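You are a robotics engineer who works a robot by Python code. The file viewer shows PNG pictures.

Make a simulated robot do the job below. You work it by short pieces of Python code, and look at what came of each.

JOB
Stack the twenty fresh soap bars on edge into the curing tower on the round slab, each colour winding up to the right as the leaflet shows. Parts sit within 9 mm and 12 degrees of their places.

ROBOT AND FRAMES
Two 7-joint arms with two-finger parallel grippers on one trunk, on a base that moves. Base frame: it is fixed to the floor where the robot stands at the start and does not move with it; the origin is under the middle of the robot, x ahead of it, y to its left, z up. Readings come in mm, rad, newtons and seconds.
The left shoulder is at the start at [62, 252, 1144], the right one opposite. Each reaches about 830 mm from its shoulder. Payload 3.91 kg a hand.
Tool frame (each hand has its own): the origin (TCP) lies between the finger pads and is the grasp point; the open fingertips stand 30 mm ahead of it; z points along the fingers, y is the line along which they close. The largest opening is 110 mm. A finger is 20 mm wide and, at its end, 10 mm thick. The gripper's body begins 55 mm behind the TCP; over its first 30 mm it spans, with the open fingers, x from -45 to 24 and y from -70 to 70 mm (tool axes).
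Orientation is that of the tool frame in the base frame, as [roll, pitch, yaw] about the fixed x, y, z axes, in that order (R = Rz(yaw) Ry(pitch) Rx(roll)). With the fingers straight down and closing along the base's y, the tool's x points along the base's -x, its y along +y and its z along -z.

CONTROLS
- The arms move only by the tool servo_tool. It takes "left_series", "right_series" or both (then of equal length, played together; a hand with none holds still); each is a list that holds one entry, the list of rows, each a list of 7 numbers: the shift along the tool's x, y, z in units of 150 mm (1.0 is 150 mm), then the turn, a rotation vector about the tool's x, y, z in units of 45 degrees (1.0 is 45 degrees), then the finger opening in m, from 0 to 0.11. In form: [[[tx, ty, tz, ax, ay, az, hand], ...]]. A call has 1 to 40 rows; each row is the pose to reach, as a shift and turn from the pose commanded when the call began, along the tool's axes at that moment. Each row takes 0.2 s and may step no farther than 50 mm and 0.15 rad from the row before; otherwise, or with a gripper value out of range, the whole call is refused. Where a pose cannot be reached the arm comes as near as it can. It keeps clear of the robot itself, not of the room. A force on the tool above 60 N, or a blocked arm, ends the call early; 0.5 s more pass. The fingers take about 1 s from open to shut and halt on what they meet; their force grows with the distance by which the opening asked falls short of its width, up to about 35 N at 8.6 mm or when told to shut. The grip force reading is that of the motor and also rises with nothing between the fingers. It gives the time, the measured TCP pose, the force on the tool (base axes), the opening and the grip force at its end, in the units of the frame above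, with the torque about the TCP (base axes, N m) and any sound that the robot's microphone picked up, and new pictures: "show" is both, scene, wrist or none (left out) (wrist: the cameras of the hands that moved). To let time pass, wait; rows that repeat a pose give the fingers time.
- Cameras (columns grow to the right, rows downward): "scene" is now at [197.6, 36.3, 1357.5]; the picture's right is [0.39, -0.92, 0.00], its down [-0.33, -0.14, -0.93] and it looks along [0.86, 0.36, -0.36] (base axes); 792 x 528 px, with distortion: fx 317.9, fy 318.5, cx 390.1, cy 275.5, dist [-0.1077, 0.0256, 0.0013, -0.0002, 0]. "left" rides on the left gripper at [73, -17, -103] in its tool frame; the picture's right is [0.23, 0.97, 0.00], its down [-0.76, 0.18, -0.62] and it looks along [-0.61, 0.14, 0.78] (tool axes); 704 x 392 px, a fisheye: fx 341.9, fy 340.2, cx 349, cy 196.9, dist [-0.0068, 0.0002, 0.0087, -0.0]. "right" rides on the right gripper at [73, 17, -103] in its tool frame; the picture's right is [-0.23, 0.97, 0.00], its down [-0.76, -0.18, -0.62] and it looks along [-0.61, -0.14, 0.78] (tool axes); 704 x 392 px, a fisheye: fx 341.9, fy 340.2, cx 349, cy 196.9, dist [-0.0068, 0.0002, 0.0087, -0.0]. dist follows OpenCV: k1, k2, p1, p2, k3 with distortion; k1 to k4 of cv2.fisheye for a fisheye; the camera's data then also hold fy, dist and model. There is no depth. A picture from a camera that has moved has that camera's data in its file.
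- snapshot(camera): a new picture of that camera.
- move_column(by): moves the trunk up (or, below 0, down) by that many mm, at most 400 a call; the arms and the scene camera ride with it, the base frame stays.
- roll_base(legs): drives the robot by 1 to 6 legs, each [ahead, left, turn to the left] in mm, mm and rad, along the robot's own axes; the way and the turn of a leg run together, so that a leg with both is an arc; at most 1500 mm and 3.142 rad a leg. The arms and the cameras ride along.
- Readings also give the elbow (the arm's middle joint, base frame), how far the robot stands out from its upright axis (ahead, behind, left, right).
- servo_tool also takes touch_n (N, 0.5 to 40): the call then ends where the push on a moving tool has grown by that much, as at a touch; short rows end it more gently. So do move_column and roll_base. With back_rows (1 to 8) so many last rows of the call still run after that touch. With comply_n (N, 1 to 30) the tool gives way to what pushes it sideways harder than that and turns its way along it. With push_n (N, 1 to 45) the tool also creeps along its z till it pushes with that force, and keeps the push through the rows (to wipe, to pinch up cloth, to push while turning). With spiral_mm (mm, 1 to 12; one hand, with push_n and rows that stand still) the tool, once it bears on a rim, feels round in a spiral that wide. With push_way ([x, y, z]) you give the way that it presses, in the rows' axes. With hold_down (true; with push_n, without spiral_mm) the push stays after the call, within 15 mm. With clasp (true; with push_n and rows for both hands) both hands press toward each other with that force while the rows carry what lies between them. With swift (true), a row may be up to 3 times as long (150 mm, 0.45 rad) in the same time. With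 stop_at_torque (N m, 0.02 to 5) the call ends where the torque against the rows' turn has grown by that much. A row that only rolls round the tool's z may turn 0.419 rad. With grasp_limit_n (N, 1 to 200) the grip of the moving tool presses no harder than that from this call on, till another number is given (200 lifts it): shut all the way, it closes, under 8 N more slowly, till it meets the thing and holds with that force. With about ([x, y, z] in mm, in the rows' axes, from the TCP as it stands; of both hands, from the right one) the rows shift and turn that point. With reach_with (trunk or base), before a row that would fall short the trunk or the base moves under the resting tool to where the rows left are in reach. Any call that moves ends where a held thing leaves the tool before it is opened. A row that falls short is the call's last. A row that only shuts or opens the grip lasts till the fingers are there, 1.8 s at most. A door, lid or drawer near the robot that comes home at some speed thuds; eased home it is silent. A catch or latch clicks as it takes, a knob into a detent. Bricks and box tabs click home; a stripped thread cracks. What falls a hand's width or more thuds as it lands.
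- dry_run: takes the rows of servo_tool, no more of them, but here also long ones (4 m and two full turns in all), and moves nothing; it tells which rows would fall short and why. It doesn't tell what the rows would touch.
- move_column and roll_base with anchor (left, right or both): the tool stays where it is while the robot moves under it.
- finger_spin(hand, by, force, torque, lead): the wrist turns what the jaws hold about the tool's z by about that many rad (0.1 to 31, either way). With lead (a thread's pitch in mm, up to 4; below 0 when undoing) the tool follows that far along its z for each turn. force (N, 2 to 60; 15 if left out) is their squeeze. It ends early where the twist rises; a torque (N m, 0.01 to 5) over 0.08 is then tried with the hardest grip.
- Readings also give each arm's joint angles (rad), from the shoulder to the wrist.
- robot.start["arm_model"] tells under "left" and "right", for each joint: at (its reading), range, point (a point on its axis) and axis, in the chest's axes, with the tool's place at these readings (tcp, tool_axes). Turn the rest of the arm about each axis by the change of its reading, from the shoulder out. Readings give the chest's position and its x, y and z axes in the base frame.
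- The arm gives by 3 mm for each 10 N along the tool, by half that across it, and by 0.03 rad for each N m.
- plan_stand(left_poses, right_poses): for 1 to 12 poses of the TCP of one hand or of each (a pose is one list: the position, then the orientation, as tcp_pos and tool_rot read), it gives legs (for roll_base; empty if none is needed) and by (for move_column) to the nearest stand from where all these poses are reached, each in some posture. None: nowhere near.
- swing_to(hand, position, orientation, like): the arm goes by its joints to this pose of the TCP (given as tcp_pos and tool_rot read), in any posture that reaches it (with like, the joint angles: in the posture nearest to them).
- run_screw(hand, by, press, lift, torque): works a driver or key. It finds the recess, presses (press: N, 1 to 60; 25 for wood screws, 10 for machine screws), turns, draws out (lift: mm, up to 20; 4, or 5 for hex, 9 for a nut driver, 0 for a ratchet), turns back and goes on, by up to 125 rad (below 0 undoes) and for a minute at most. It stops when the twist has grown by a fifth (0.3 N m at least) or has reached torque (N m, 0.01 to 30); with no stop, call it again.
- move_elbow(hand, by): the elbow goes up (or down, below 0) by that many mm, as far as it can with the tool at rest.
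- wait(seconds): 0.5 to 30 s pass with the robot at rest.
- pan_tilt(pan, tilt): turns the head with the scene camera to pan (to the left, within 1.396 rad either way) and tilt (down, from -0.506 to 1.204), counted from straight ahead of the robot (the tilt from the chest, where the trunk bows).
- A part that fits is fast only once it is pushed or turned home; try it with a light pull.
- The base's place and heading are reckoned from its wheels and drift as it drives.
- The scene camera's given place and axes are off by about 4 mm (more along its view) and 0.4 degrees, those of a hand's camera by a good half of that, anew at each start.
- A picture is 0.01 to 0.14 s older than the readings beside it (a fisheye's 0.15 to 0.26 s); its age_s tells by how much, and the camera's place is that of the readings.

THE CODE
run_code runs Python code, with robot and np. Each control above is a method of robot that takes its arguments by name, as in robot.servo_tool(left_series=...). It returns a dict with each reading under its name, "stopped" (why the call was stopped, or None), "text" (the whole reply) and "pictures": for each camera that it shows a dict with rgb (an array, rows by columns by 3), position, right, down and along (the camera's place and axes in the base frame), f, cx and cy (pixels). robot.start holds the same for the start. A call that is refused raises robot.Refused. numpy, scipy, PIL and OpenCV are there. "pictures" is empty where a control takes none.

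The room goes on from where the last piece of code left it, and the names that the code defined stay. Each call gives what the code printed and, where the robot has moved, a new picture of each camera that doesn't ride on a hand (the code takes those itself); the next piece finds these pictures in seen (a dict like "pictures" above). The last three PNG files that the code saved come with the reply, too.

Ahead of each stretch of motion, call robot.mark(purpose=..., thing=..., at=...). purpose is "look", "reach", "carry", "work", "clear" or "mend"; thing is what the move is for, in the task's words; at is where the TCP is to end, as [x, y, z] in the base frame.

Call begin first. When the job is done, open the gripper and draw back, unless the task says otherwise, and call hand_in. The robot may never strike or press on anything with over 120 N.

Request:
begin()

```text
The code runs in /workdir/runs/start0.
time_s: 0.0
left_tcp_pos: [362.1, 476.2, 1081.8]
left_tool_rot: [3.142, -0.001, -3.141]
left_contact_force: [0.1, 0.7, -0.1]
left_torque: [-0.01, 0.0, -0.04]
left_grip_width: 110.1
left_finger_force: 0.1
left_joint angles: [0.684, 1.876, -0.044, 2.004, 1.922, -1.618, 0.4]
left_elbow: [70.8, 568.5, 1248.0]
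right_tcp_pos: [296.8, 36.2, 1212.6]
right_tool_rot: [-3.141, 0.002, -3.141]
right_contact_force: [-1.0, 0.4, -0.1]
right_torque: [-0.03, -0.03, 0.04]
right_grip_width: 109.9
right_finger_force: 0.0
right_joint angles: [2.457, 0.066, -1.154, 1.772, -1.037, 1.878, -1.26]
right_elbow: [360.1, -247.6, 1295.9]
trunk travel left (down, up): [-407.0, 107.0]
robot x, y, heading: [-2.0, -0.0, 0.003]
stands out: [434.0, 288.0, 644.0, 320.0]
chest position: [44.5, 0.4, 1153.3]
chest axes: [[0.8982, 0.0, -0.4396], [0.0, 1.0, 0.0], [0.4396, 0.0, 0.8982]]
head pan, tilt: [0.396, 0.367]
at 0 s; pictures: scene
```

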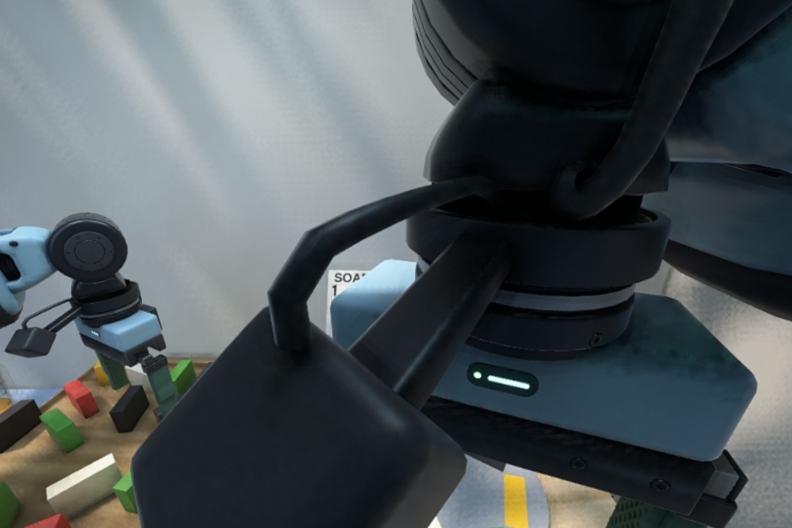

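```python
from PIL import Image
import json
print(robot.start.keys())
print(robot.start['arm_model'])
for c in ['left','right']:
    r=robot.snapshot(camera=c)
    p=r['pictures'][c]
    print({k:v for k,v in p.items() if k!='rgb'})
    Image.fromarray(p['rgb']).resize((1408,784),Image.LANCZOS).save(f'{c}.png')
print(r['text'])
```

```text
dict_keys(['stopped', 'text', 'time_s', 'left_tcp_pos', 'left_tool_rot', 'left_contact_force', 'left_torque', 'left_grip_width', 'left_finger_force', 'left_joint angles', 'left_elbow', 'right_tcp_pos', 'right_tool_rot', 'right_contact_force', 'right_torque', 'right_grip_width', 'right_finger_force', 'right_joint angles', 'right_elbow', 'trunk travel left (down, up)', 'robot x, y, heading', 'stands out', 'chest position', 'chest axes', 'head pan, tilt', 'pictures', 'arm_model'])
{'left': {'at': [0.68452, 1.87571, -0.04311, 2.00416, 1.92196, -1.61757, 0.40055], 'range': [[-1.15192, 2.96706], [-0.40143, 2.56563], [-2.56563, 2.56563], [0.03491, 2.51327], [-2.86234, 2.86234], [-2.00713, 2.00713], [-3.00197, 3.00197]], 'point': [[20.0, 182.0, 0.0], [20.0, 252.0, 0.0], [1.0, 347.2, 23.2], [-19.2, 569.8, 95.4], [64.9, 557.7, 153.2], [233.2, 476.5, 246.5], [257.4, 476.5, 197.2]], 'axis': [[0.0, -1.0, 0.0], [0.7747, 0.0, 0.6323], [0.1898, -0.9539, -0.2326], [0.5692, 0.3, -0.7655], [-0.8057, 0.3889, -0.4468], [-0.3495, -0.9211, -0.1714], [-0.44, -0.0002, 0.898]], 'slides': [False, False, False, False, False, False, False], 'tcp': [316.8, 476.5, 75.9], 'tool_axes': [[-0.898, -0.0007, -0.44], [-0.0007, 1.0, -0.0001], [0.44, 0.0002, -0.898]]}, 'right': {'at': [2.45673, 0.06615, -1.15419, 1.77081, -1.0362, 1.8778, -1.26013], 'range': [[-1.15192, 2.96706], [-0.40143, 2.56563], [-2.56563, 2.56563], [0.03491, 2.51327], [-2.86234, 2.86234], [-2.00713, 2.00713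], [-3.00197, 3.00197]], 'point': [[20.0, -182.0, 0.0], [20.0, -252.0, 0.0], [83.0, -258.6, 77.2], [221.8, -246.6, 266.3], [199.9, -153.9, 304.9], [117.3, 35.6, 334.8], [141.6, 35.7, 285.4]], 'axis': [[0.0, -1.0, 0.0], [0.7745, 0.0, -0.6325], [0.6312, -0.066, 0.7728], [-0.7252, -0.4038, 0.5578], [-0.3951, 0.9074, 0.1431], [-0.8547, -0.306, -0.4194], [0.4404, 0.0004, -0.8978]], 'slides': [False, False, False, False, False, False, False], 'tcp': [201.0, 35.7, 164.2], 'tool_axes': [[-0.8978, -0.0004, -0.4404], [-0.0005, 1.0, 0.0001], [0.4404, 0.0004, -0.8978]]}}
{'position': array([ 289.5,  460.3, 1185.2]), 'right': array([-0.2283,  0.9736,  0.0016]), 'down': array([0.7617, 0.1776, 0.6232]), 'along': array([ 0.6064,  0.1435, -0.7822]), 'f': 341.9, 'cx': 349.0, 'cy': 196.9, 'fy': 340.2, 'dist': array([-0.0068,  0.0002,  0.0087, -0.    ]), 'model': 'fisheye', 'age_s': 0.168}
{'position': array([ 223.5,   52.9, 1314. ]), 'right': array([0.2263, 0.974 , 0.0018]), 'down': array([ 0.7602, -0.1779,  0.6248]), 'along': array([ 0.6089, -0.14  , -0.7808]), 'f': 341.9, 'cx': 349.0, 'cy': 196.9, 'fy': 340.2, 'dist': array([-0.0068,  0.0002,  0.0087, -0.    ]), 'model': 'fisheye', 'age_s': 0.196}
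taken
at 0 s; pictures: left.png, right.png
```

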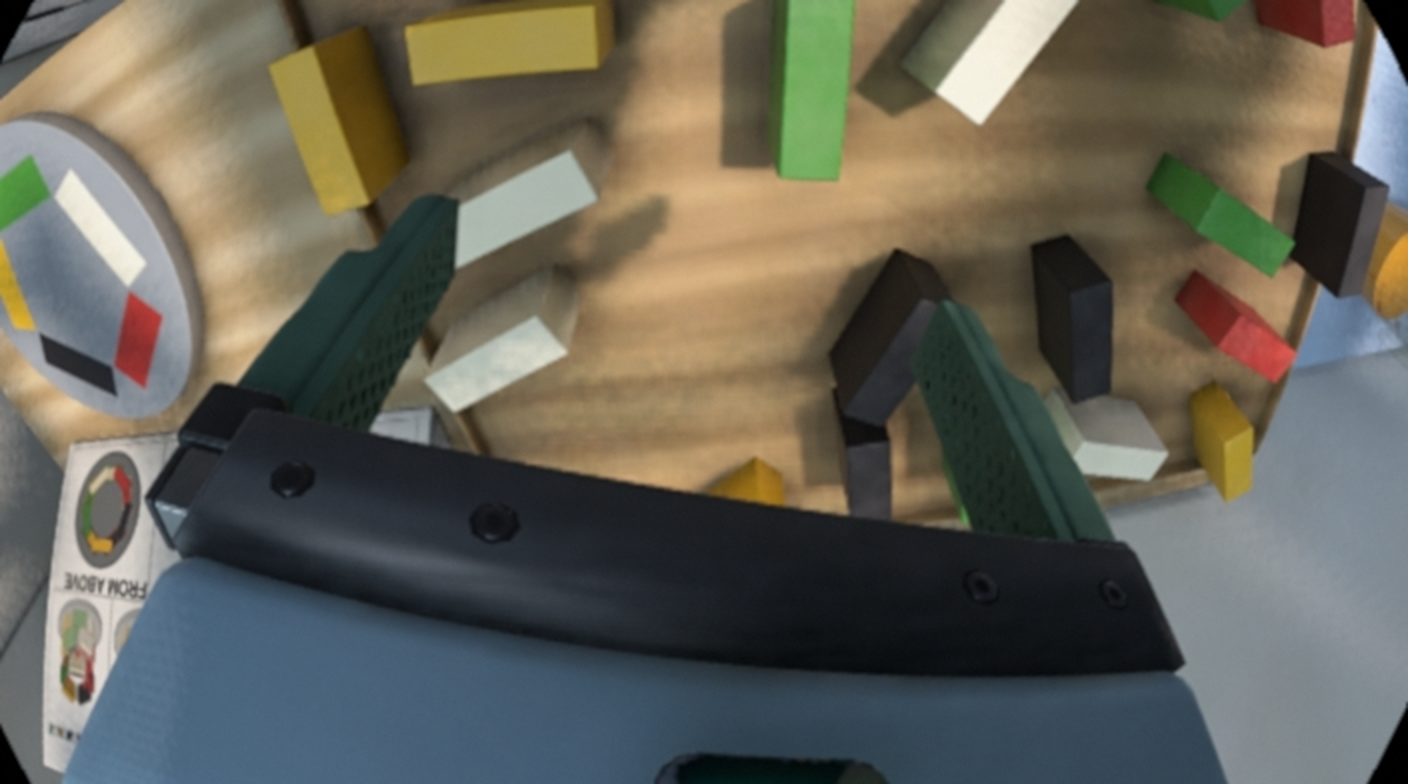

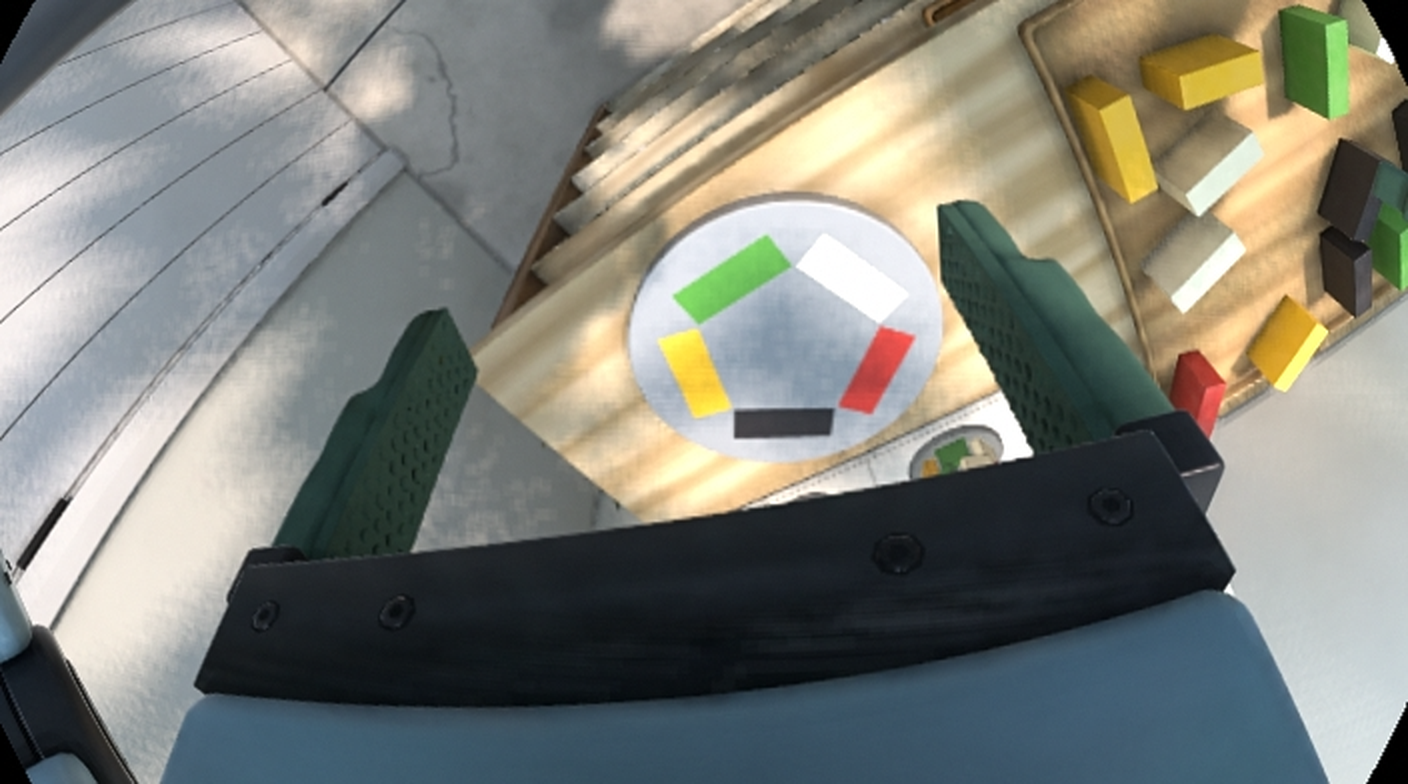

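```python
import cv2, time
from scipy.spatial.transform import Rotation as Rot, Slerp
S={'r':robot.start}
P0={c:robot.snapshot(camera=c)['pictures'][c] for c in ['left','right']}
def upd(r):
    if 'left_tcp_pos' in r: S['r']=r
    return r
def pose(h):
    r=S['r']; return np.array(r[h+'_tcp_pos'],float), Rot.from_euler('xyz',r[h+'_tool_rot'])
def proj(p,X):
    X=np.atleast_2d(np.array(X,float))
    Rm=np.array([p['right'],p['down'],p['along']]); C=(X-p['position'])@Rm.T
    d=np.array(p['dist'])
    if p.get('model')=='fisheye':
        r=np.hypot(C[:,0],C[:,1]); th=np.arctan2(r,C[:,2])
        td=th*(1+d[0]*th**2+d[1]*th**4+d[2]*th**6+d[3]*th**8)
        s=td/np.maximum(r,1e-9); x=C[:,0]*s; y=C[:,1]*s
    else:
        a=C[:,0]/C[:,2]; b=C[:,1]/C[:,2]; r2=a*a+b*b
        k=1+d[0]*r2+d[1]*r2**2+d[4]*r2**3
        x=a*k+2*d[2]*a*b+d[3]*(r2+2*a*a); y=b*k+d[2]*(r2+2*b*b)+2*d[3]*a*b
    return np.c_[p['f']*x+p['cx'],p['fy']*y+p['cy']]
def ray(p,uv):
    uv=np.atleast_2d(np.array(uv,float)); d=np.array(p['dist'])
    x=(uv[:,0]-p['cx'])/p['f']; y=(uv[:,1]-p['cy'])/p['fy']
    if p.get('model')=='fisheye':
        td=np.hypot(x,y); th=td.copy()
        for _ in range(30): th=td/(1+d[0]*th**2+d[1]*th**4+d[2]*th**6+d[3]*th**8)
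        s=np.sin(th)/np.maximum(td,1e-9); C=np.c_[x*s,y*s,np.cos(th)]
    else:
        a=x.copy(); b=y.copy()
        for _ in range(60):
            r2=a*a+b*b; k=1+d[0]*r2+d[1]*r2**2+d[4]*r2**3
            a,b=(x-(2*d[2]*a*b+d[3]*(r2+2*a*a)))/k,(y-(d[2]*(r2+2*b*b)+2*d[3]*a*b))/k
        C=np.c_[a,b,np.ones_like(a)]; C/=np.linalg.norm(C,axis=1)[:,None]
    return C@np.array([p['right'],p['down'],p['along']])
def onz(p,uv,z):
    D=ray(p,uv); t=(z-p['position'][2])/D[:,2]; return p['position']+D*t[:,None]
def tri(obs):
    A=np.zeros((3,3)); b=np.zeros(3)
    for p,uv in obs:
        d=ray(p,uv)[0]; M=np.eye(3)-np.outer(d,d); A+=M; b+=M@p['position']
    X=np.linalg.solve(A,b); return X,[float(np.linalg.norm(proj(p,X)[0]-uv)) for p,uv in obs]
h=lambda u,v:np.array([u,v])/2-0.25
for a,b in [((71,169),(826,232)),((146,264),(909,293)),((161,311),(915,336)),((146,388),(871,414)),((117,396),(832,435)),((32,155),(768,234))]:
    print(tri([(P0['left'],h(*a)),(P0['right'],h(*b))]))
def to_rows(h,poses,base=None):
    p0,R0=base if base is not None else pose(h); rows=[]
    for p,R,g in poses:
        t=R0.inv().apply(np.array(p)-p0)/150; a=(R0.inv()*R).as_rotvec()/(np.pi/4)
        rows.append([*map(float,t),*map(float,a),float(g)/1000])
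    return rows
p0,R0=pose('right')
ps=[(p0+(np.array([300,-280,1130])-p0)*s,R0,110) for s in np.linspace(0,1,9)[1:]]
print(robot.dry_run(right_series=[to_rows('right',ps)])['text'])
```

```text
(array([441.89245842,  95.62636403, 876.19631901]), [0.3110035350087157, 0.22872101946935167])
(array([504.4536853 , 152.46750574, 877.02617122]), [0.16960271736143628, 0.09041307730165948])
(array([543.18702998, 155.03206098, 876.53614224]), [1.5250678923820966, 1.3236896886725178])
(array([619.90499901, 113.77090045, 874.39647292]), [0.7781608018878906, 0.726290408438429])
(array([634.34679187,  77.50855437, 876.56653239]), [0.6520953929675003, 0.6293376991768929])
(array([434.70660158,  54.78772006, 875.55806749]), [0.18681349601455186, 0.19954502854388956])
every row is in reach
at 0 s; pictures: scene
```

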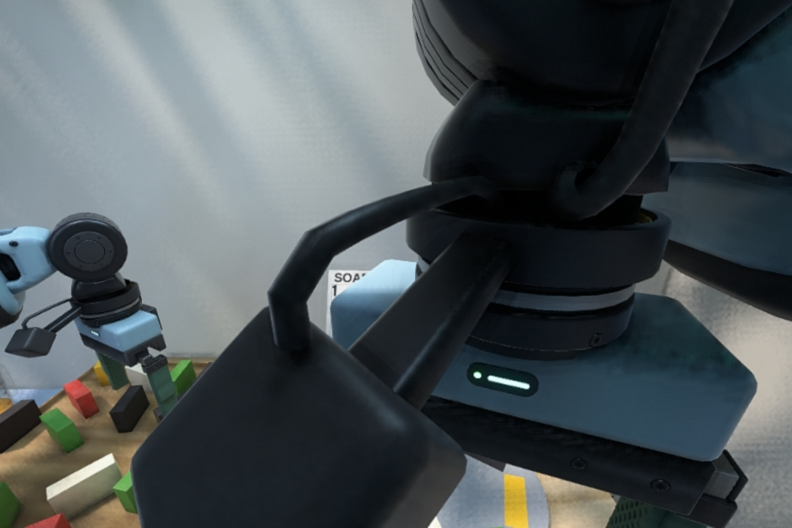

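```python
print(onz(P0['right'],[h(475,355),h(640,520),h(1000,10)],860))
RD=Rot.from_euler('xyz',[np.pi,0,np.pi])
def Rz(deg): return Rot.from_euler('z',deg,degrees=True)
def line(p0,R0,g0,p1,R1,g1,step=42,astep=0.125,nmin=2,ease=True):
    p0=np.array(p0,float);p1=np.array(p1,float)
    L=np.linalg.norm(p1-p0); A=(R0.inv()*R1).magnitude()
    k=1.35 if ease else 1
    n=max(nmin,int(np.ceil(k*max(L/step,A/astep))))
    s=np.linspace(0,1,n+1)[1:]
    if ease: s=0.35*s+0.65*(3*s**2-2*s**3)
    sl=Slerp([0,1],Rot.concatenate([R0,R1]))
    return [(p0+(p1-p0)*t,sl(min(t,1)),g0+(g1-g0)*t) for t in s]
p0,R0=pose('right')
R1=Rz(65)*Rot.from_euler('y',-25,degrees=True)*RD
print(R1.apply([0,0,1]))
ps=line(p0,R0,110,[370,-200,1090],R1,110)
print(len(ps),robot.dry_run(right_series=[to_rows('right',ps)])['text'])
```

```text
[[ 493.15546903 -202.2117022   860.        ]
 [ 723.89794808 -123.44143256  860.        ]
 [ 301.14115685  242.82108094  860.        ]]
[ 0.1786062   0.38302222 -0.90630779]
14 every row is in reach
at 0 s; pictures: scene
```

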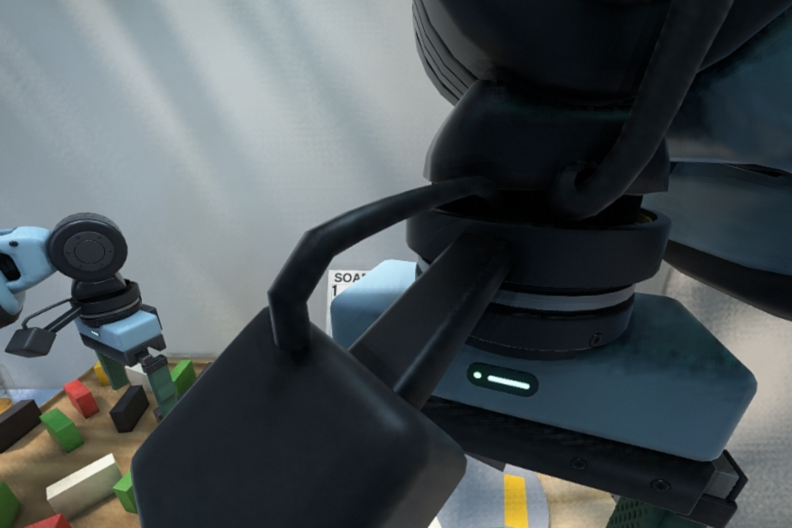

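```python
HC={}
for c in ['left','right']:
    p,R=pose(c); q=P0[c]
    HC[c]=dict(pos=R.inv().apply(q['position']-p),right=R.inv().apply(q['right']),down=R.inv().apply(q['down']),along=R.inv().apply(q['along']))
    print(HC[c])
def vcam(c,p,R):
    q={k:v for k,v in P0[c].items() if k!='rgb'}
    q['position']=np.array(p)+R.apply(HC[c]['pos'])
    for k in ['right','down','along']: q[k]=R.apply(HC[c][k])
    return q
for pos,yaw,pit in [([370,-200,1090],65,25),([380,-180,1080],65,40),([390,-170,1060],68,45)]:
    R1=Rz(yaw)*Rot.from_euler('y',-pit,degrees=True)*RD
    q=vcam('right',pos,R1); print(q['position'].round())
    print(proj(q,[[530,65,876],[530,65,1100],[480,-20,876],[580,150,876],[580,150,1100]]).round())
    print(robot.dry_run(right_series=[to_rows('right',line(p0,R0,110,pos,R1,110))])['text'])
```

```text
{'pos': array([  72.71277412,  -15.89905926, -103.32087105]), 'right': array([ 0.22772444,  0.97373449, -0.00176892]), 'down': array([-0.76118154,  0.17689436, -0.6240336 ]), 'along': array([-0.60726684,  0.14345896,  0.78153475])}
{'pos': array([  73.08714337,   16.68325381, -101.55628251]), 'right': array([-0.22688035,  0.97386474, -0.00192341]), 'down': array([-0.76134251, -0.17871986, -0.62317275]), 'along': array([-0.6072541 , -0.13989735,  0.78209912])}
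[ 309. -292. 1151.]
[[356. 158.]
 [375. 313.]
 [348. 115.]
 [361. 189.]
 [378. 320.]]
every row is in reach
[ 314. -283. 1111.]
[[340.  92.]
 [366. 258.]
 [331.  50.]
 [346. 121.]
 [368. 259.]]
every row is in reach
[ 328. -278. 1080.]
[[328.  80.]
 [357. 256.]
 [321.  38.]
 [332. 108.]
 [356. 252.]]
right hand would fall short: row 15, 16 (row 15: joint 7 at its end (1 is at the shoulder); short by 4.0 mm and 0.017 rad; another posture of the arm reaches the last pose; with reach_with the robot looks for a place from which the rows are in reach)
at 0 s; pictures: scene
```

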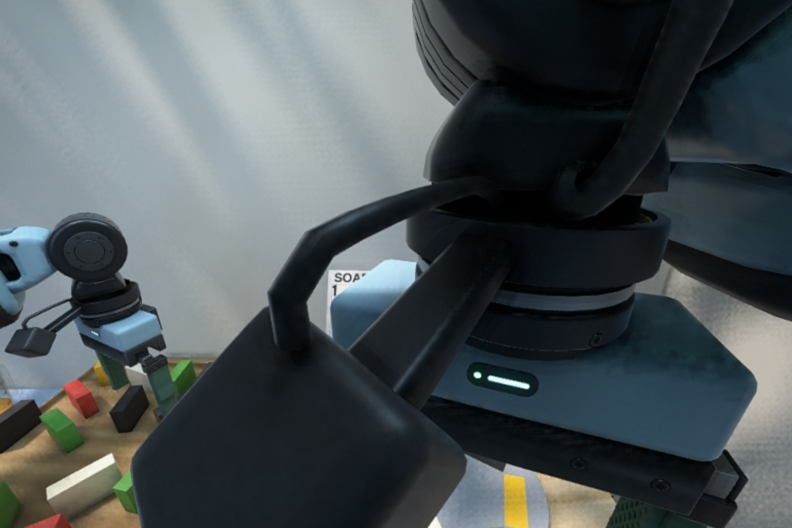

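```python
def mv(h,poses,**kw):
    r=upd(robot.servo_tool(**{h+'_series':[to_rows(h,poses)]},**kw))
    if r['stopped']: print('STOPPED',r['stopped'])
    return r
def save(p,name,scale=2,crop=None,rot=False):
    im=Image.fromarray(p['rgb'] if isinstance(p,dict) else p)
    if crop: im=im.crop(crop)
    im=im.resize((int(im.width*scale),int(im.height*scale)),Image.BICUBIC)
    if rot: im=im.rotate(180)
    im.save(name+'.png')
def snap(c): return robot.snapshot(camera=c)['pictures'][c]
robot.mark(purpose='look',thing='round slab and leaflet',at=[380,-190,1080])
R1=Rz(65)*Rot.from_euler('y',-41,degrees=True)*RD
r=mv('right',line(p0,R0,110,[380,-190,1080],R1,110))
r=upd(robot.pan_tilt(pan=0.42,tilt=0.80))
print(r['text'])
SC1=snap('scene'); save(SC1,'scene',2)
PR1=snap('right'); save(PR1,'right',2,rot=True)
```

```text
time_s: 4.8
left_tcp_pos: [362.2, 476.2, 1081.8]
left_tool_rot: [3.142, -0.001, -3.141]
left_contact_force: [-0.3, -0.7, 0.2]
left_torque: [-0.01, 0.03, 0.0]
left_grip_width: 110.1
left_finger_force: 0.0
left_joint angles: [0.684, 1.876, -0.044, 2.004, 1.922, -1.618, 0.4]
left_elbow: [70.8, 568.5, 1248.0]
right_tcp_pos: [377.6, -185.7, 1082.9]
right_tool_rot: [3.132, 0.698, -2.041]
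right_contact_force: [0.8, 0.6, 0.7]
right_torque: [-0.01, 0.05, 0.01]
right_grip_width: 109.9
right_finger_force: 0.1
right_joint angles: [1.59, 1.169, -0.738, 2.436, -1.429, 1.279, -3.009]
right_elbow: [204.0, -549.2, 1102.5]
trunk travel left (down, up): [-407.0, 107.0]
robot x, y, heading: [-2.0, -0.0, 0.003]
stands out: [447.0, 288.0, 644.0, 624.0]
chest position: [44.5, 0.4, 1153.4]
chest axes: [[0.8982, 0.0, -0.4395], [0.0, 1.0, 0.0], [0.4395, 0.0, 0.8982]]
head pan, tilt: [0.421, 0.798]
at 5 s; pictures: scene, scene.png, right.png
```

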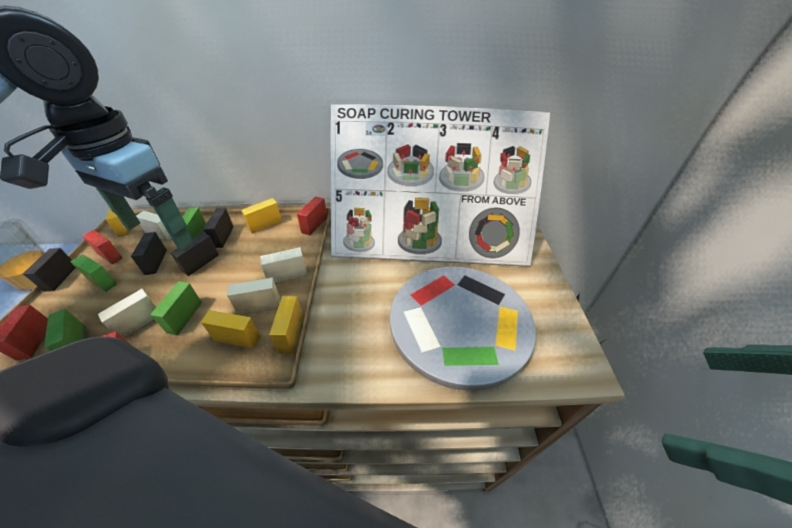

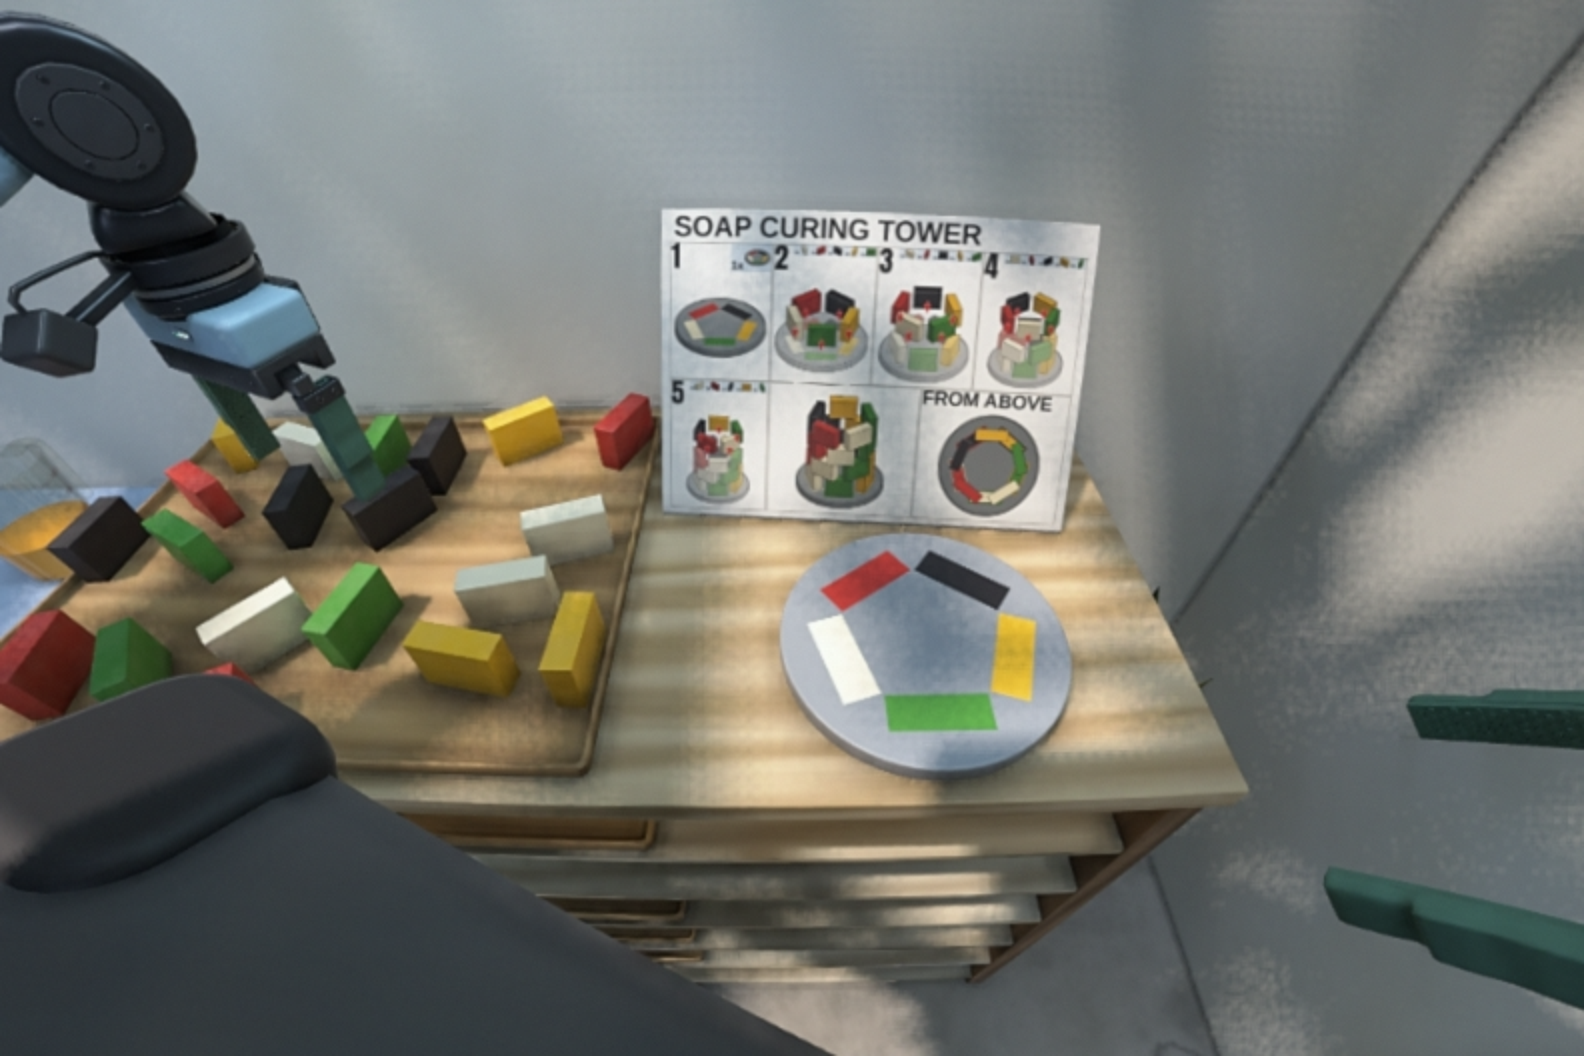

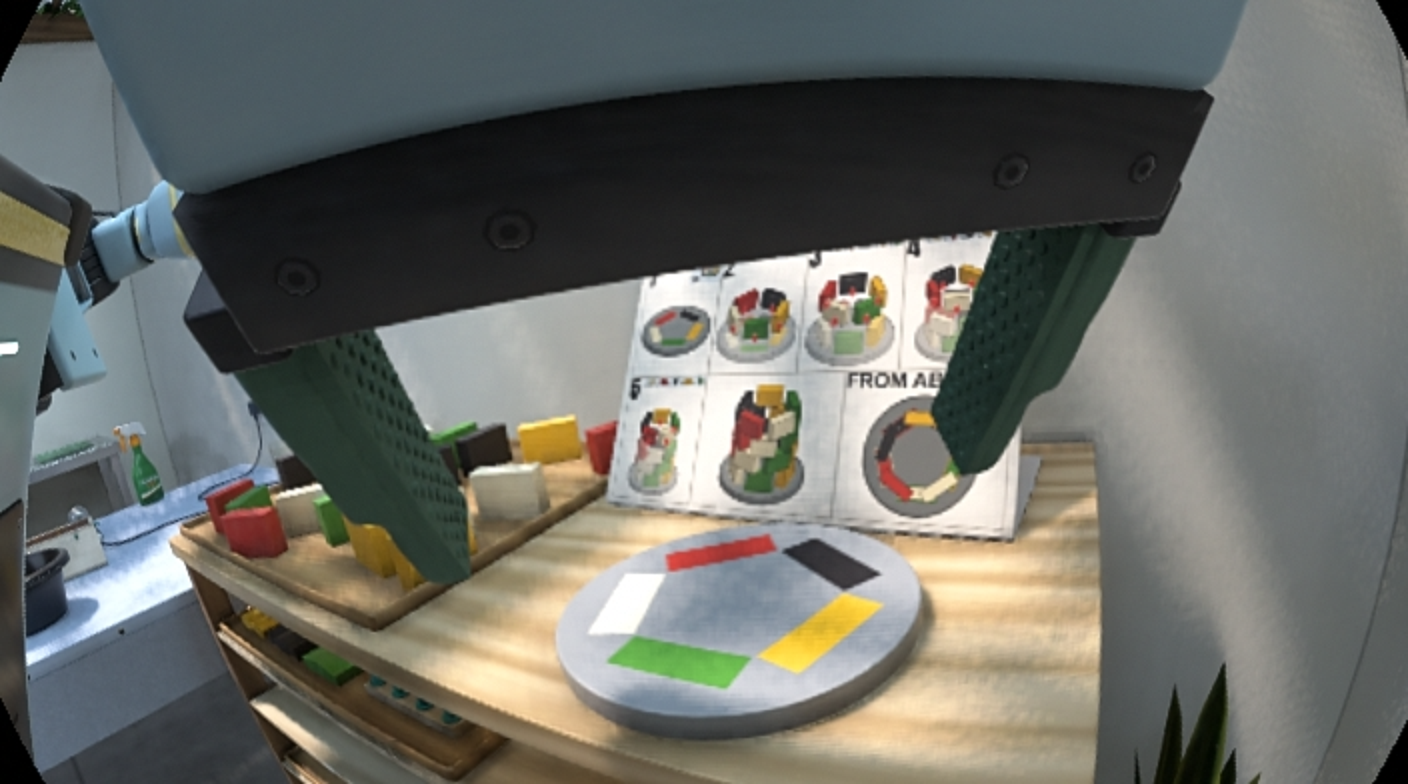

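```python
def avg(c,n=6):
    ps=[snap(c) for _ in range(n)]
    q=dict(ps[0]); q['rgb']=np.mean([p['rgb'].astype(float) for p in ps],0).round().astype(np.uint8); return q
SC1=avg('scene',8); PR1=avg('right',8)
save(SC1,'leaf',6.5,crop=(325,100,555,270))
save(PR1,'leaf2',6.5,crop=(180,115,410,285),rot=True)
```

```text
at 5 s; pictures: leaf.png, leaf2.png
```

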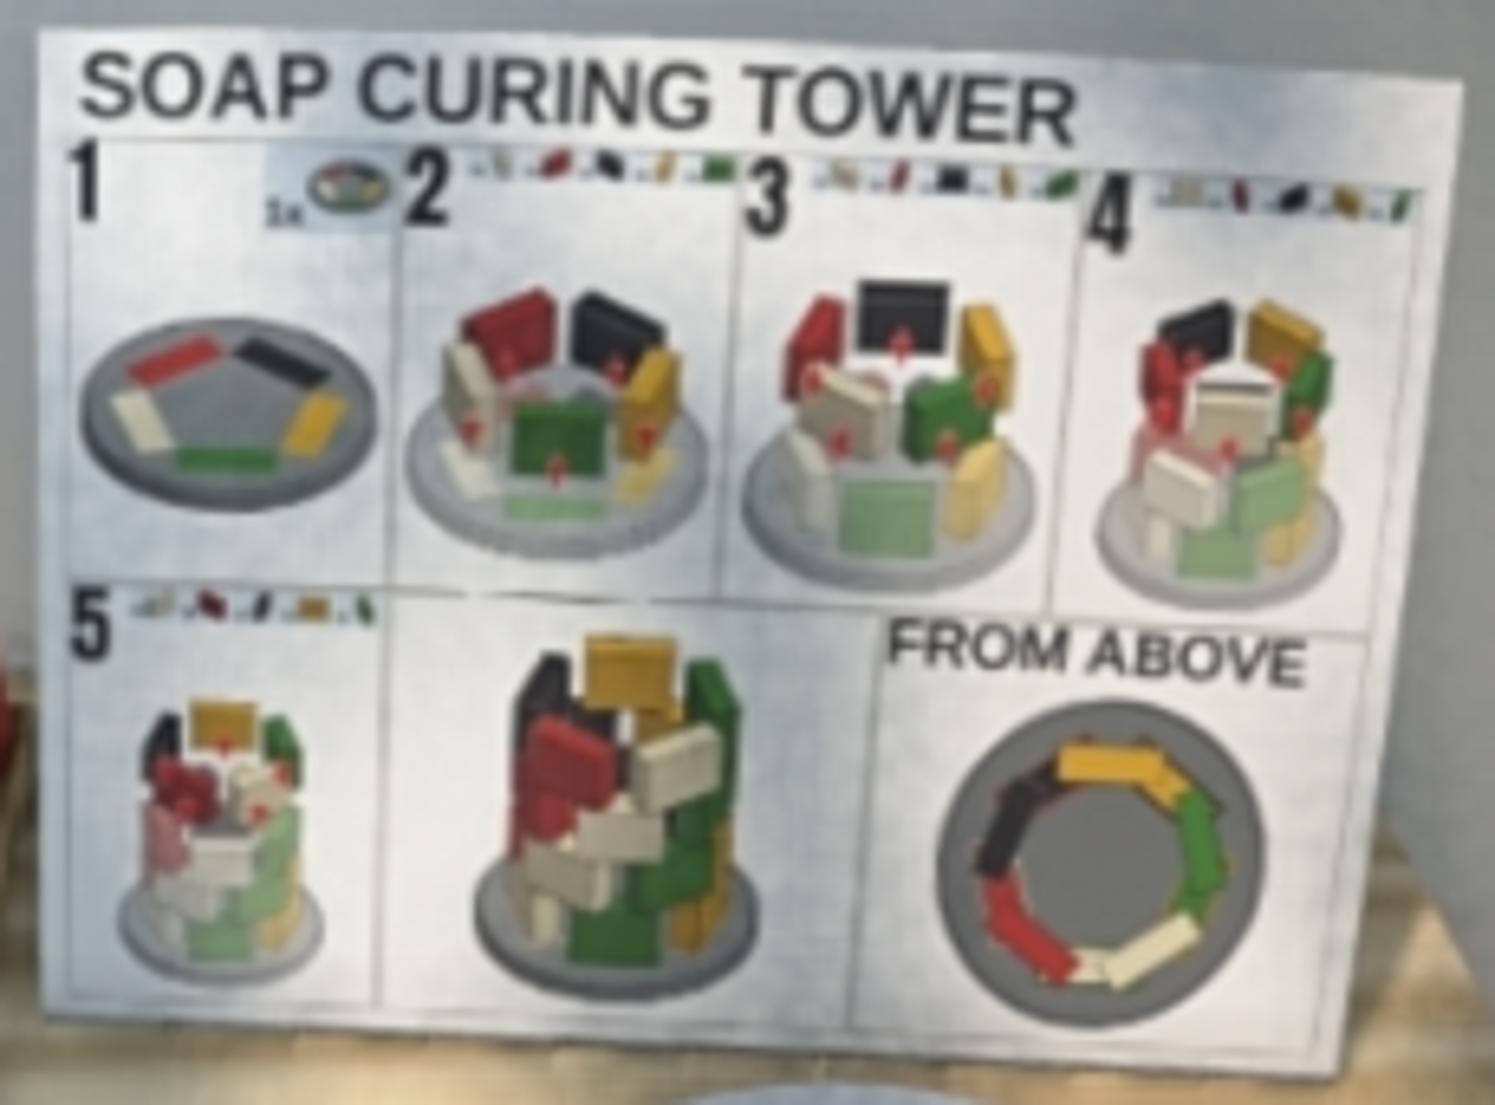

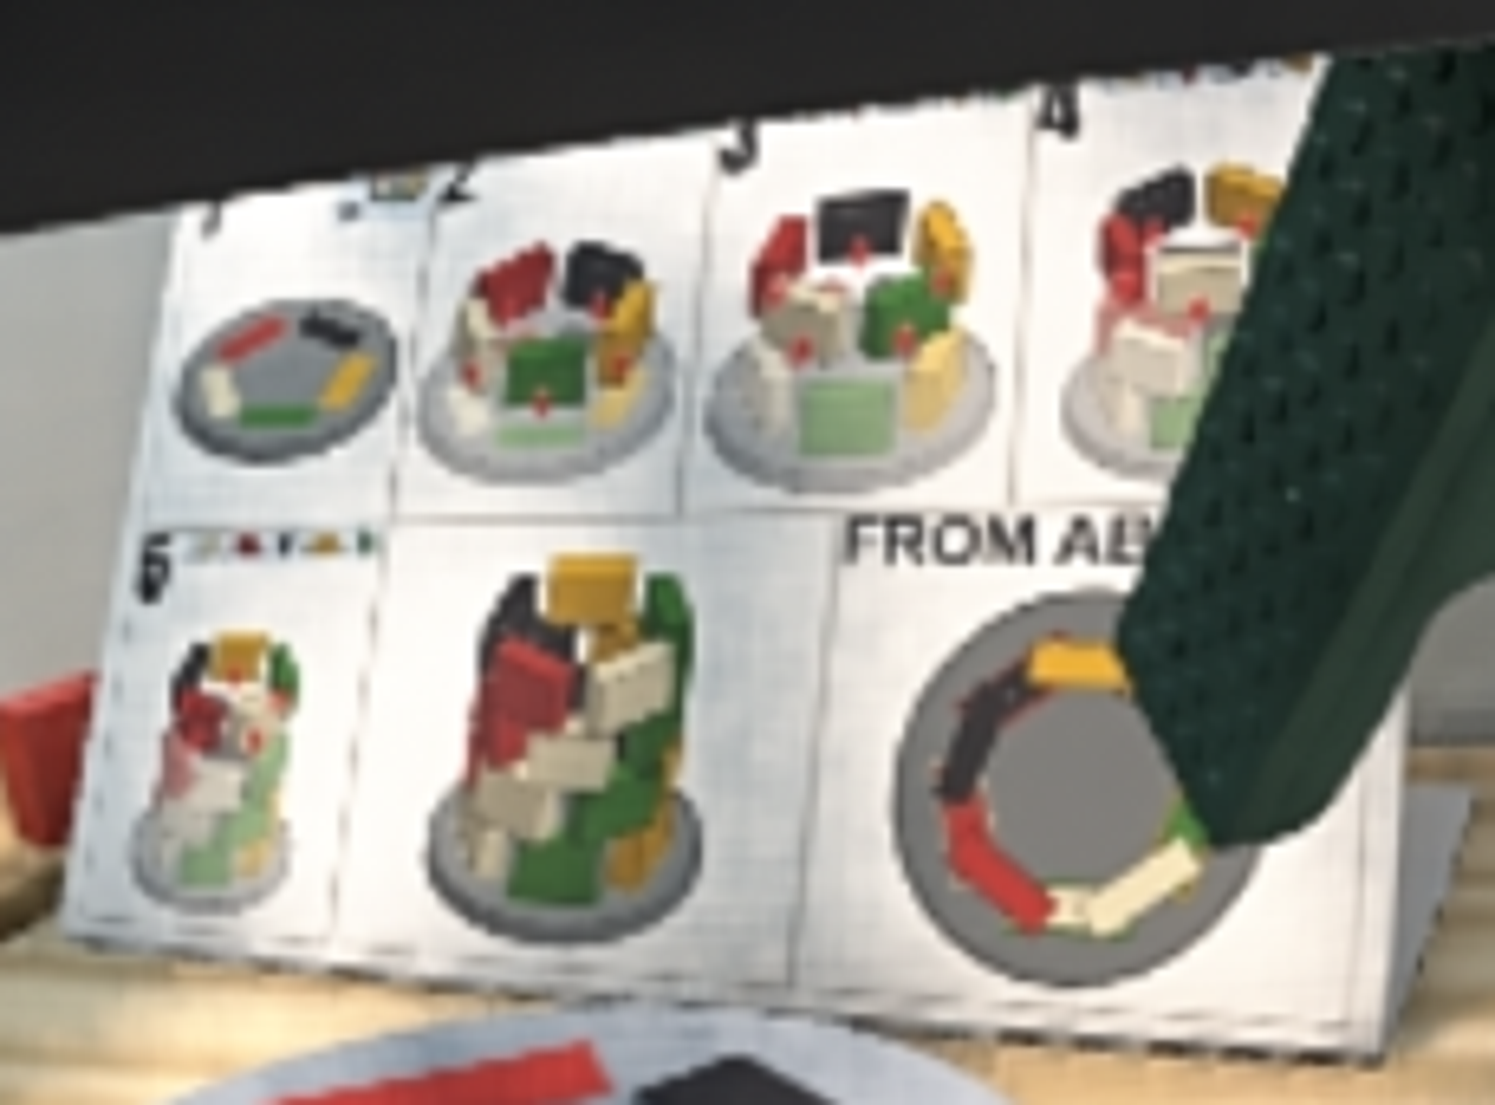

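```python
from scipy.optimize import least_squares
from scipy.ndimage import map_coordinates, gaussian_filter
PL1=avg('left',8)
def topview(p,z,x0,x1,y0,y1,res=1.0):
    xs=np.arange(x1,x0,-res); ys=np.arange(y1,y0,-res)
    X,Y=np.meshgrid(xs,ys,indexing='ij')
    uv=proj(p,np.c_[X.ravel(),Y.ravel(),np.full(X.size,z)]).astype(np.float32)
    return cv2.remap(p['rgb'],uv[:,0].reshape(X.shape),uv[:,1].reshape(X.shape),cv2.INTER_CUBIC)
ims=[topview(p,876,400,680,-80,200,0.5) for p in [P0['right'],PL1,SC1,PR1]]
Image.fromarray(np.vstack([np.hstack(ims[:2]),np.hstack(ims[2:])])).save('tv.png')
save(SC1,'tray',4.5,crop=(0,180,340,400))
save(PL1,'left',2.2)
```

```text
at 5 s; pictures: tv.png, tray.png, left.png
```

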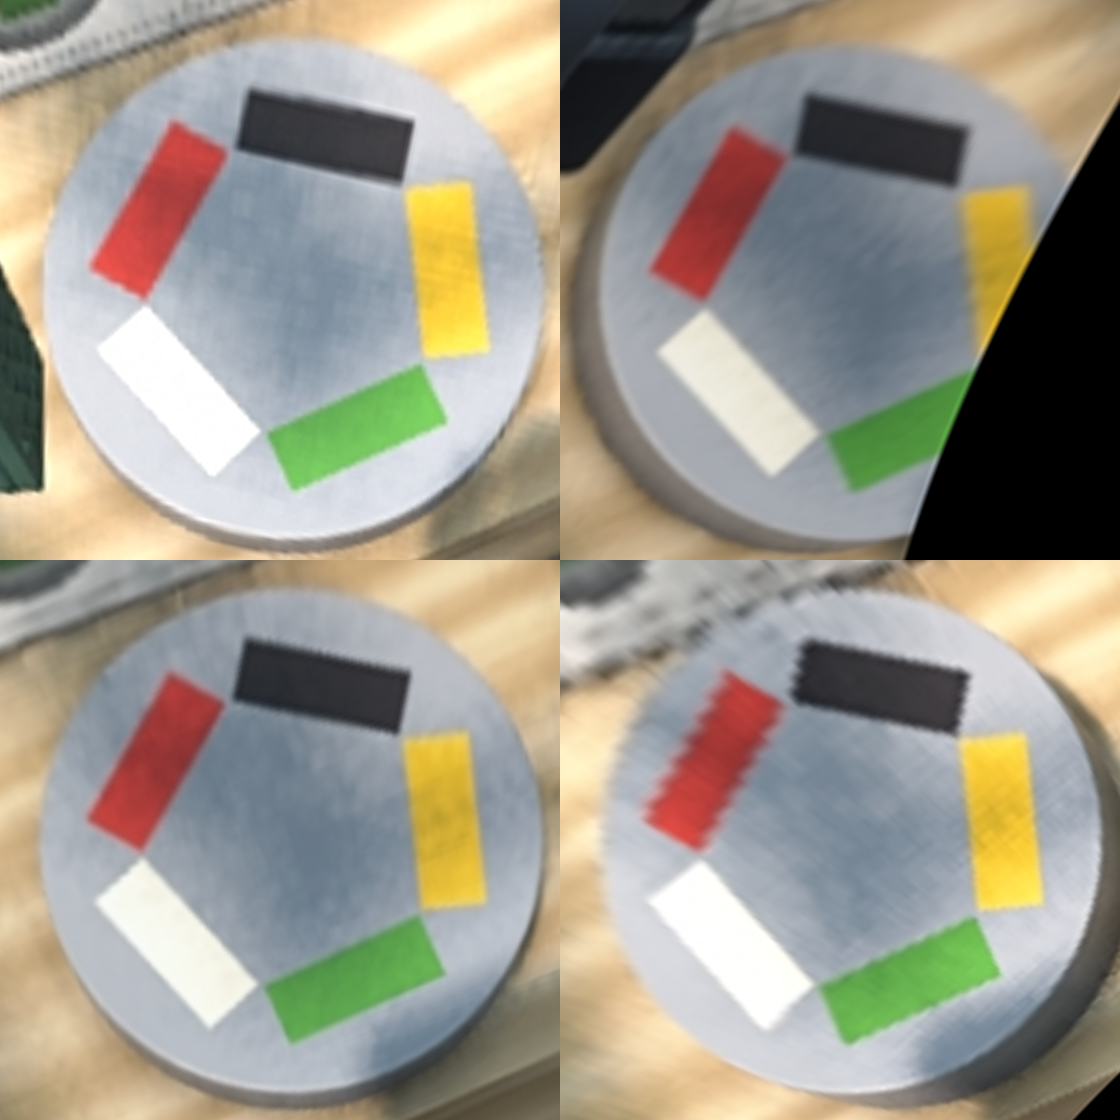

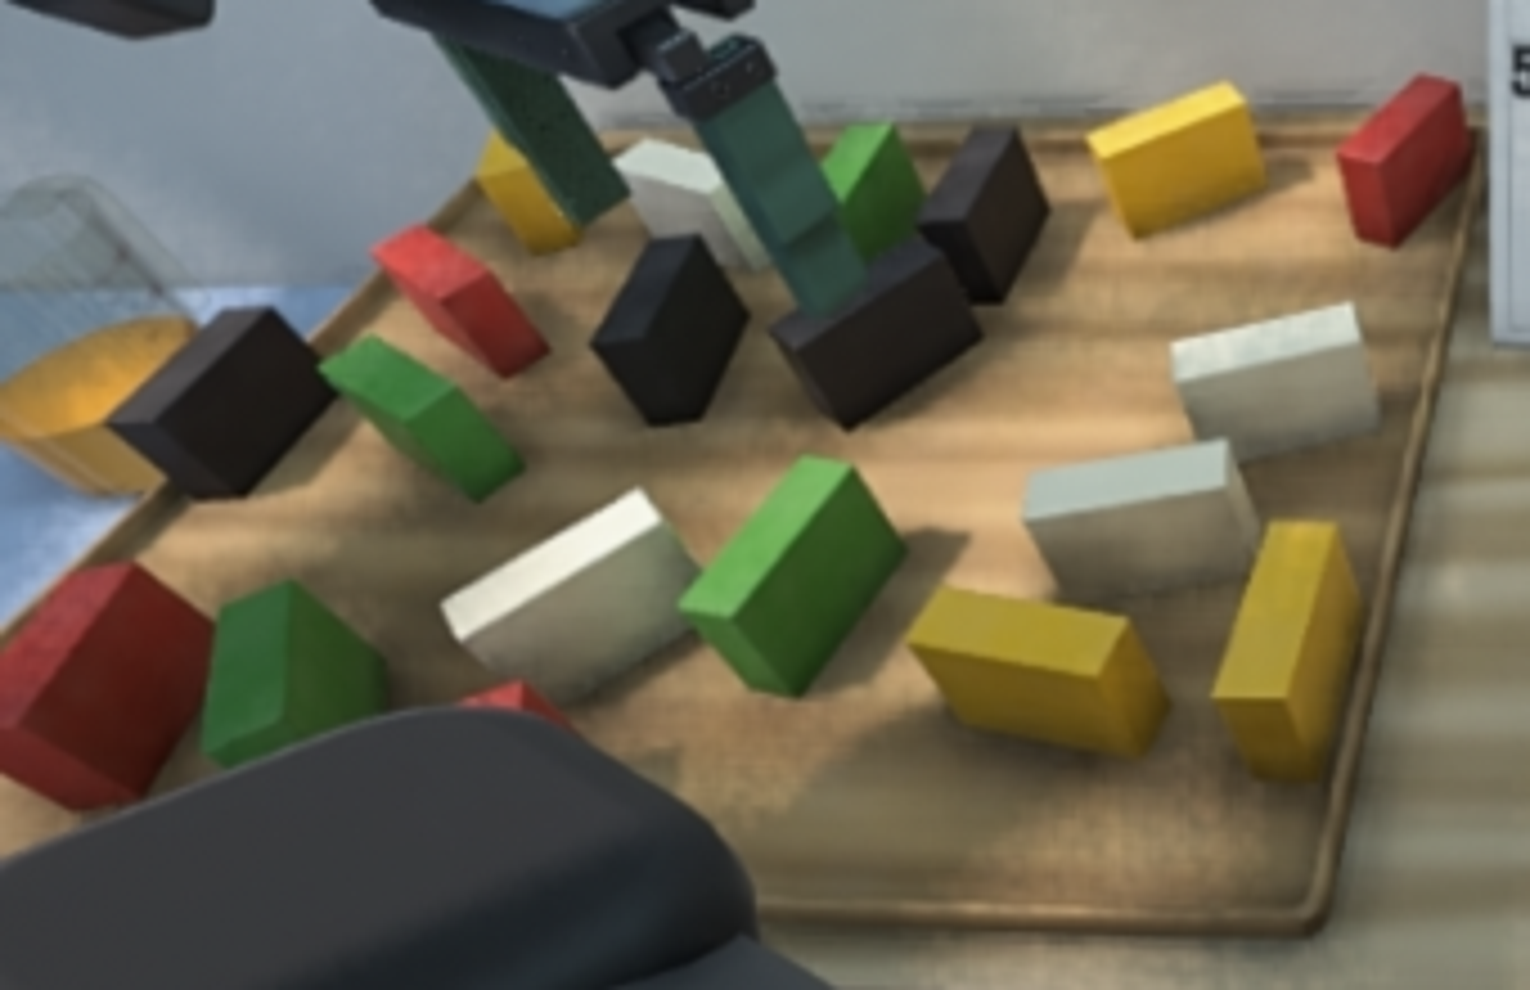

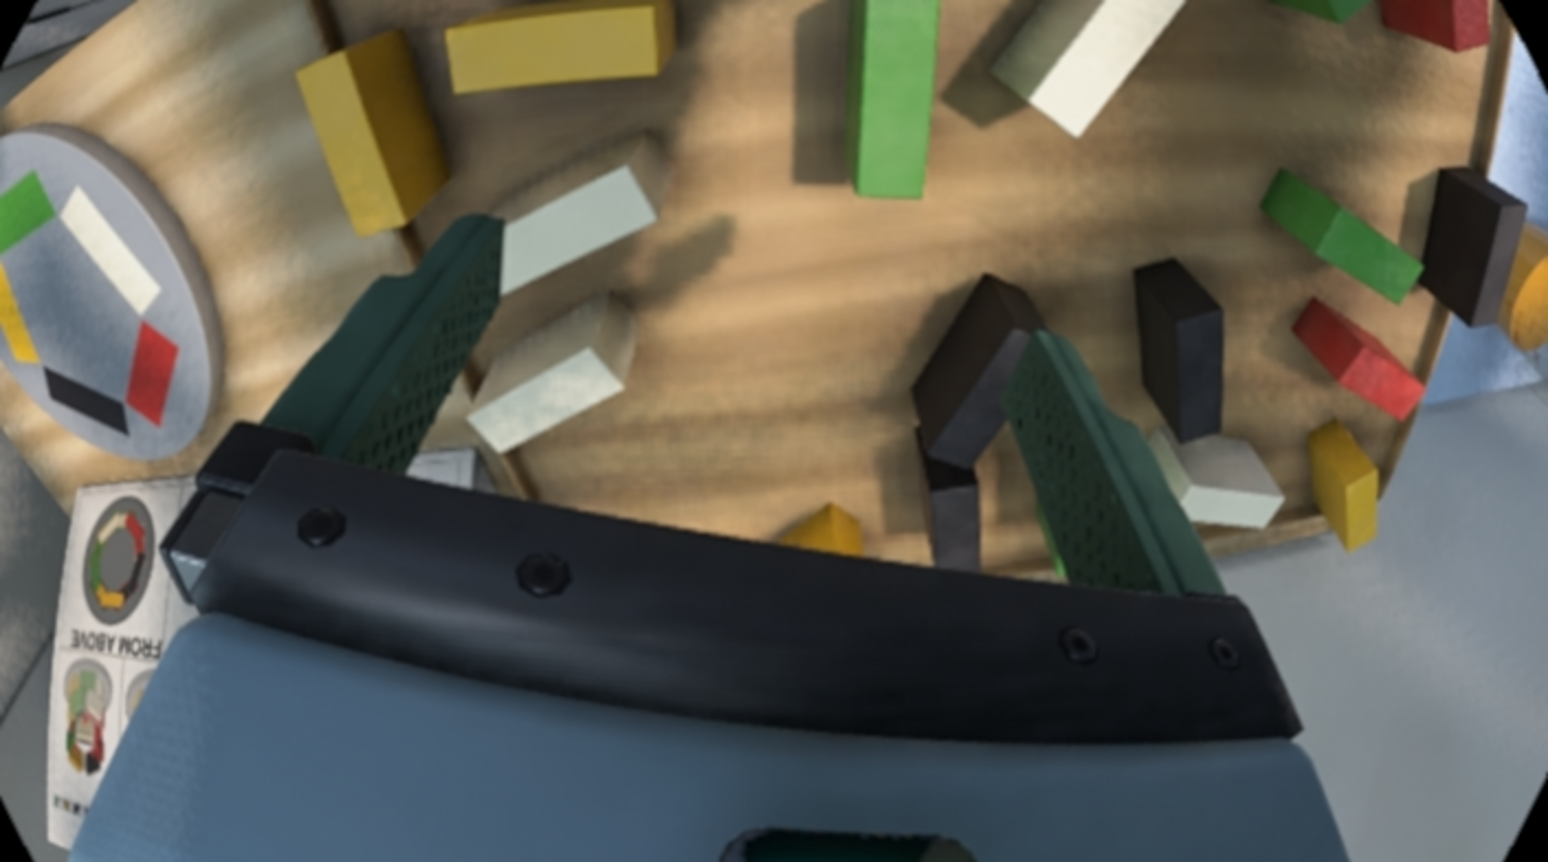

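```python
sc=lambda u,v:np.array([(u+.5)/4.5-.5,(v+.5)/4.5-.5+180])
lf=lambda u,v:np.array([(u+.5)/2.2-.5,(v+.5)/2.2-.5])
for n,a,b in [('yD top',(943,587),(659,74)),('yD',(1128,617),(455,93)),('yD',(1098,677),(447,28)),('yD',(908,642),(656,4)),
  ('gB',(805,457),(922,198)),('gB',(850,461),(857,195)),('wD',(638,488),(1077,136)),('wD',(661,517),(1030,98)),
  ('wB',(1172,343),(624,385)),('wB',(1353,303),(500,452)),('wB',(1358,335),(467,417)),('wB',(1175,378),(590,348)),
  ('yC',(1337,522),(358,234)),('yC',(1287,698),(297,73)),('yC',(1213,696),(348,48)),
  ('gC bot',(480,502),(1281,169)),('gC bot',(525,463),(1260,207)),('kC bot',(848,430),(987,274)),('kC bot',(983,335),(912,388)),('rB bot',(507,378),(1312,298)),('rB bot',(549,350),(1291,328))]:
    X,e=tri([(SC1,sc(*a)),(PL1,lf(*b))]); print(n,X.round(1),np.round(e,1))
```

```text
yD top [349.  434.6 915.9] [0.6 1. ]
yD [366.9 359.4 917.7] [0.8 1.4]
yD [342.6 353.1 915.9] [1.  1.8]
yD [324.4 428.5 915.1] [1.1 2. ]
gB [373.4 540.2 916.2] [0.4 0.9]
gB [377.5 514.7 920.7] [0.5 1.1]
wD [330.1 589.2 919. ] [0.4 0.8]
wD [323.  565.4 919.4] [0.9 1.7]
wB [487.5 441.3 917.1] [1. 2.]
wB [540.8 384.6 916.9] [0.9 1.7]
wB [521.7 368.3 918.9] [1.4 2.5]
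wB [470.3 424.5 918.3] [1.  1.9]
yC [433.9 316.4 917.3] [1.3 2.3]
yC [364.2 287.4 915.9] [0.8 1.2]
yC [353.4 311.1 915.8] [1.2 2. ]
gC bot [311.7 735.8 861.3] [0.4 0.6]
gC bot [334.8 728.3 868.1] [0.5 0.7]
kC bot [418.3 599.5 864.8] [0.5 1. ]
kC bot [491.8 585.2 866.7] [0.9 1.8]
rB bot [369.8 800.3 864.9] [0.2 0.3]
rB bot [391.5 795.1 867.2] [0.2 0.4]
at 5 s; pictures: none, as the robot has not moved
```

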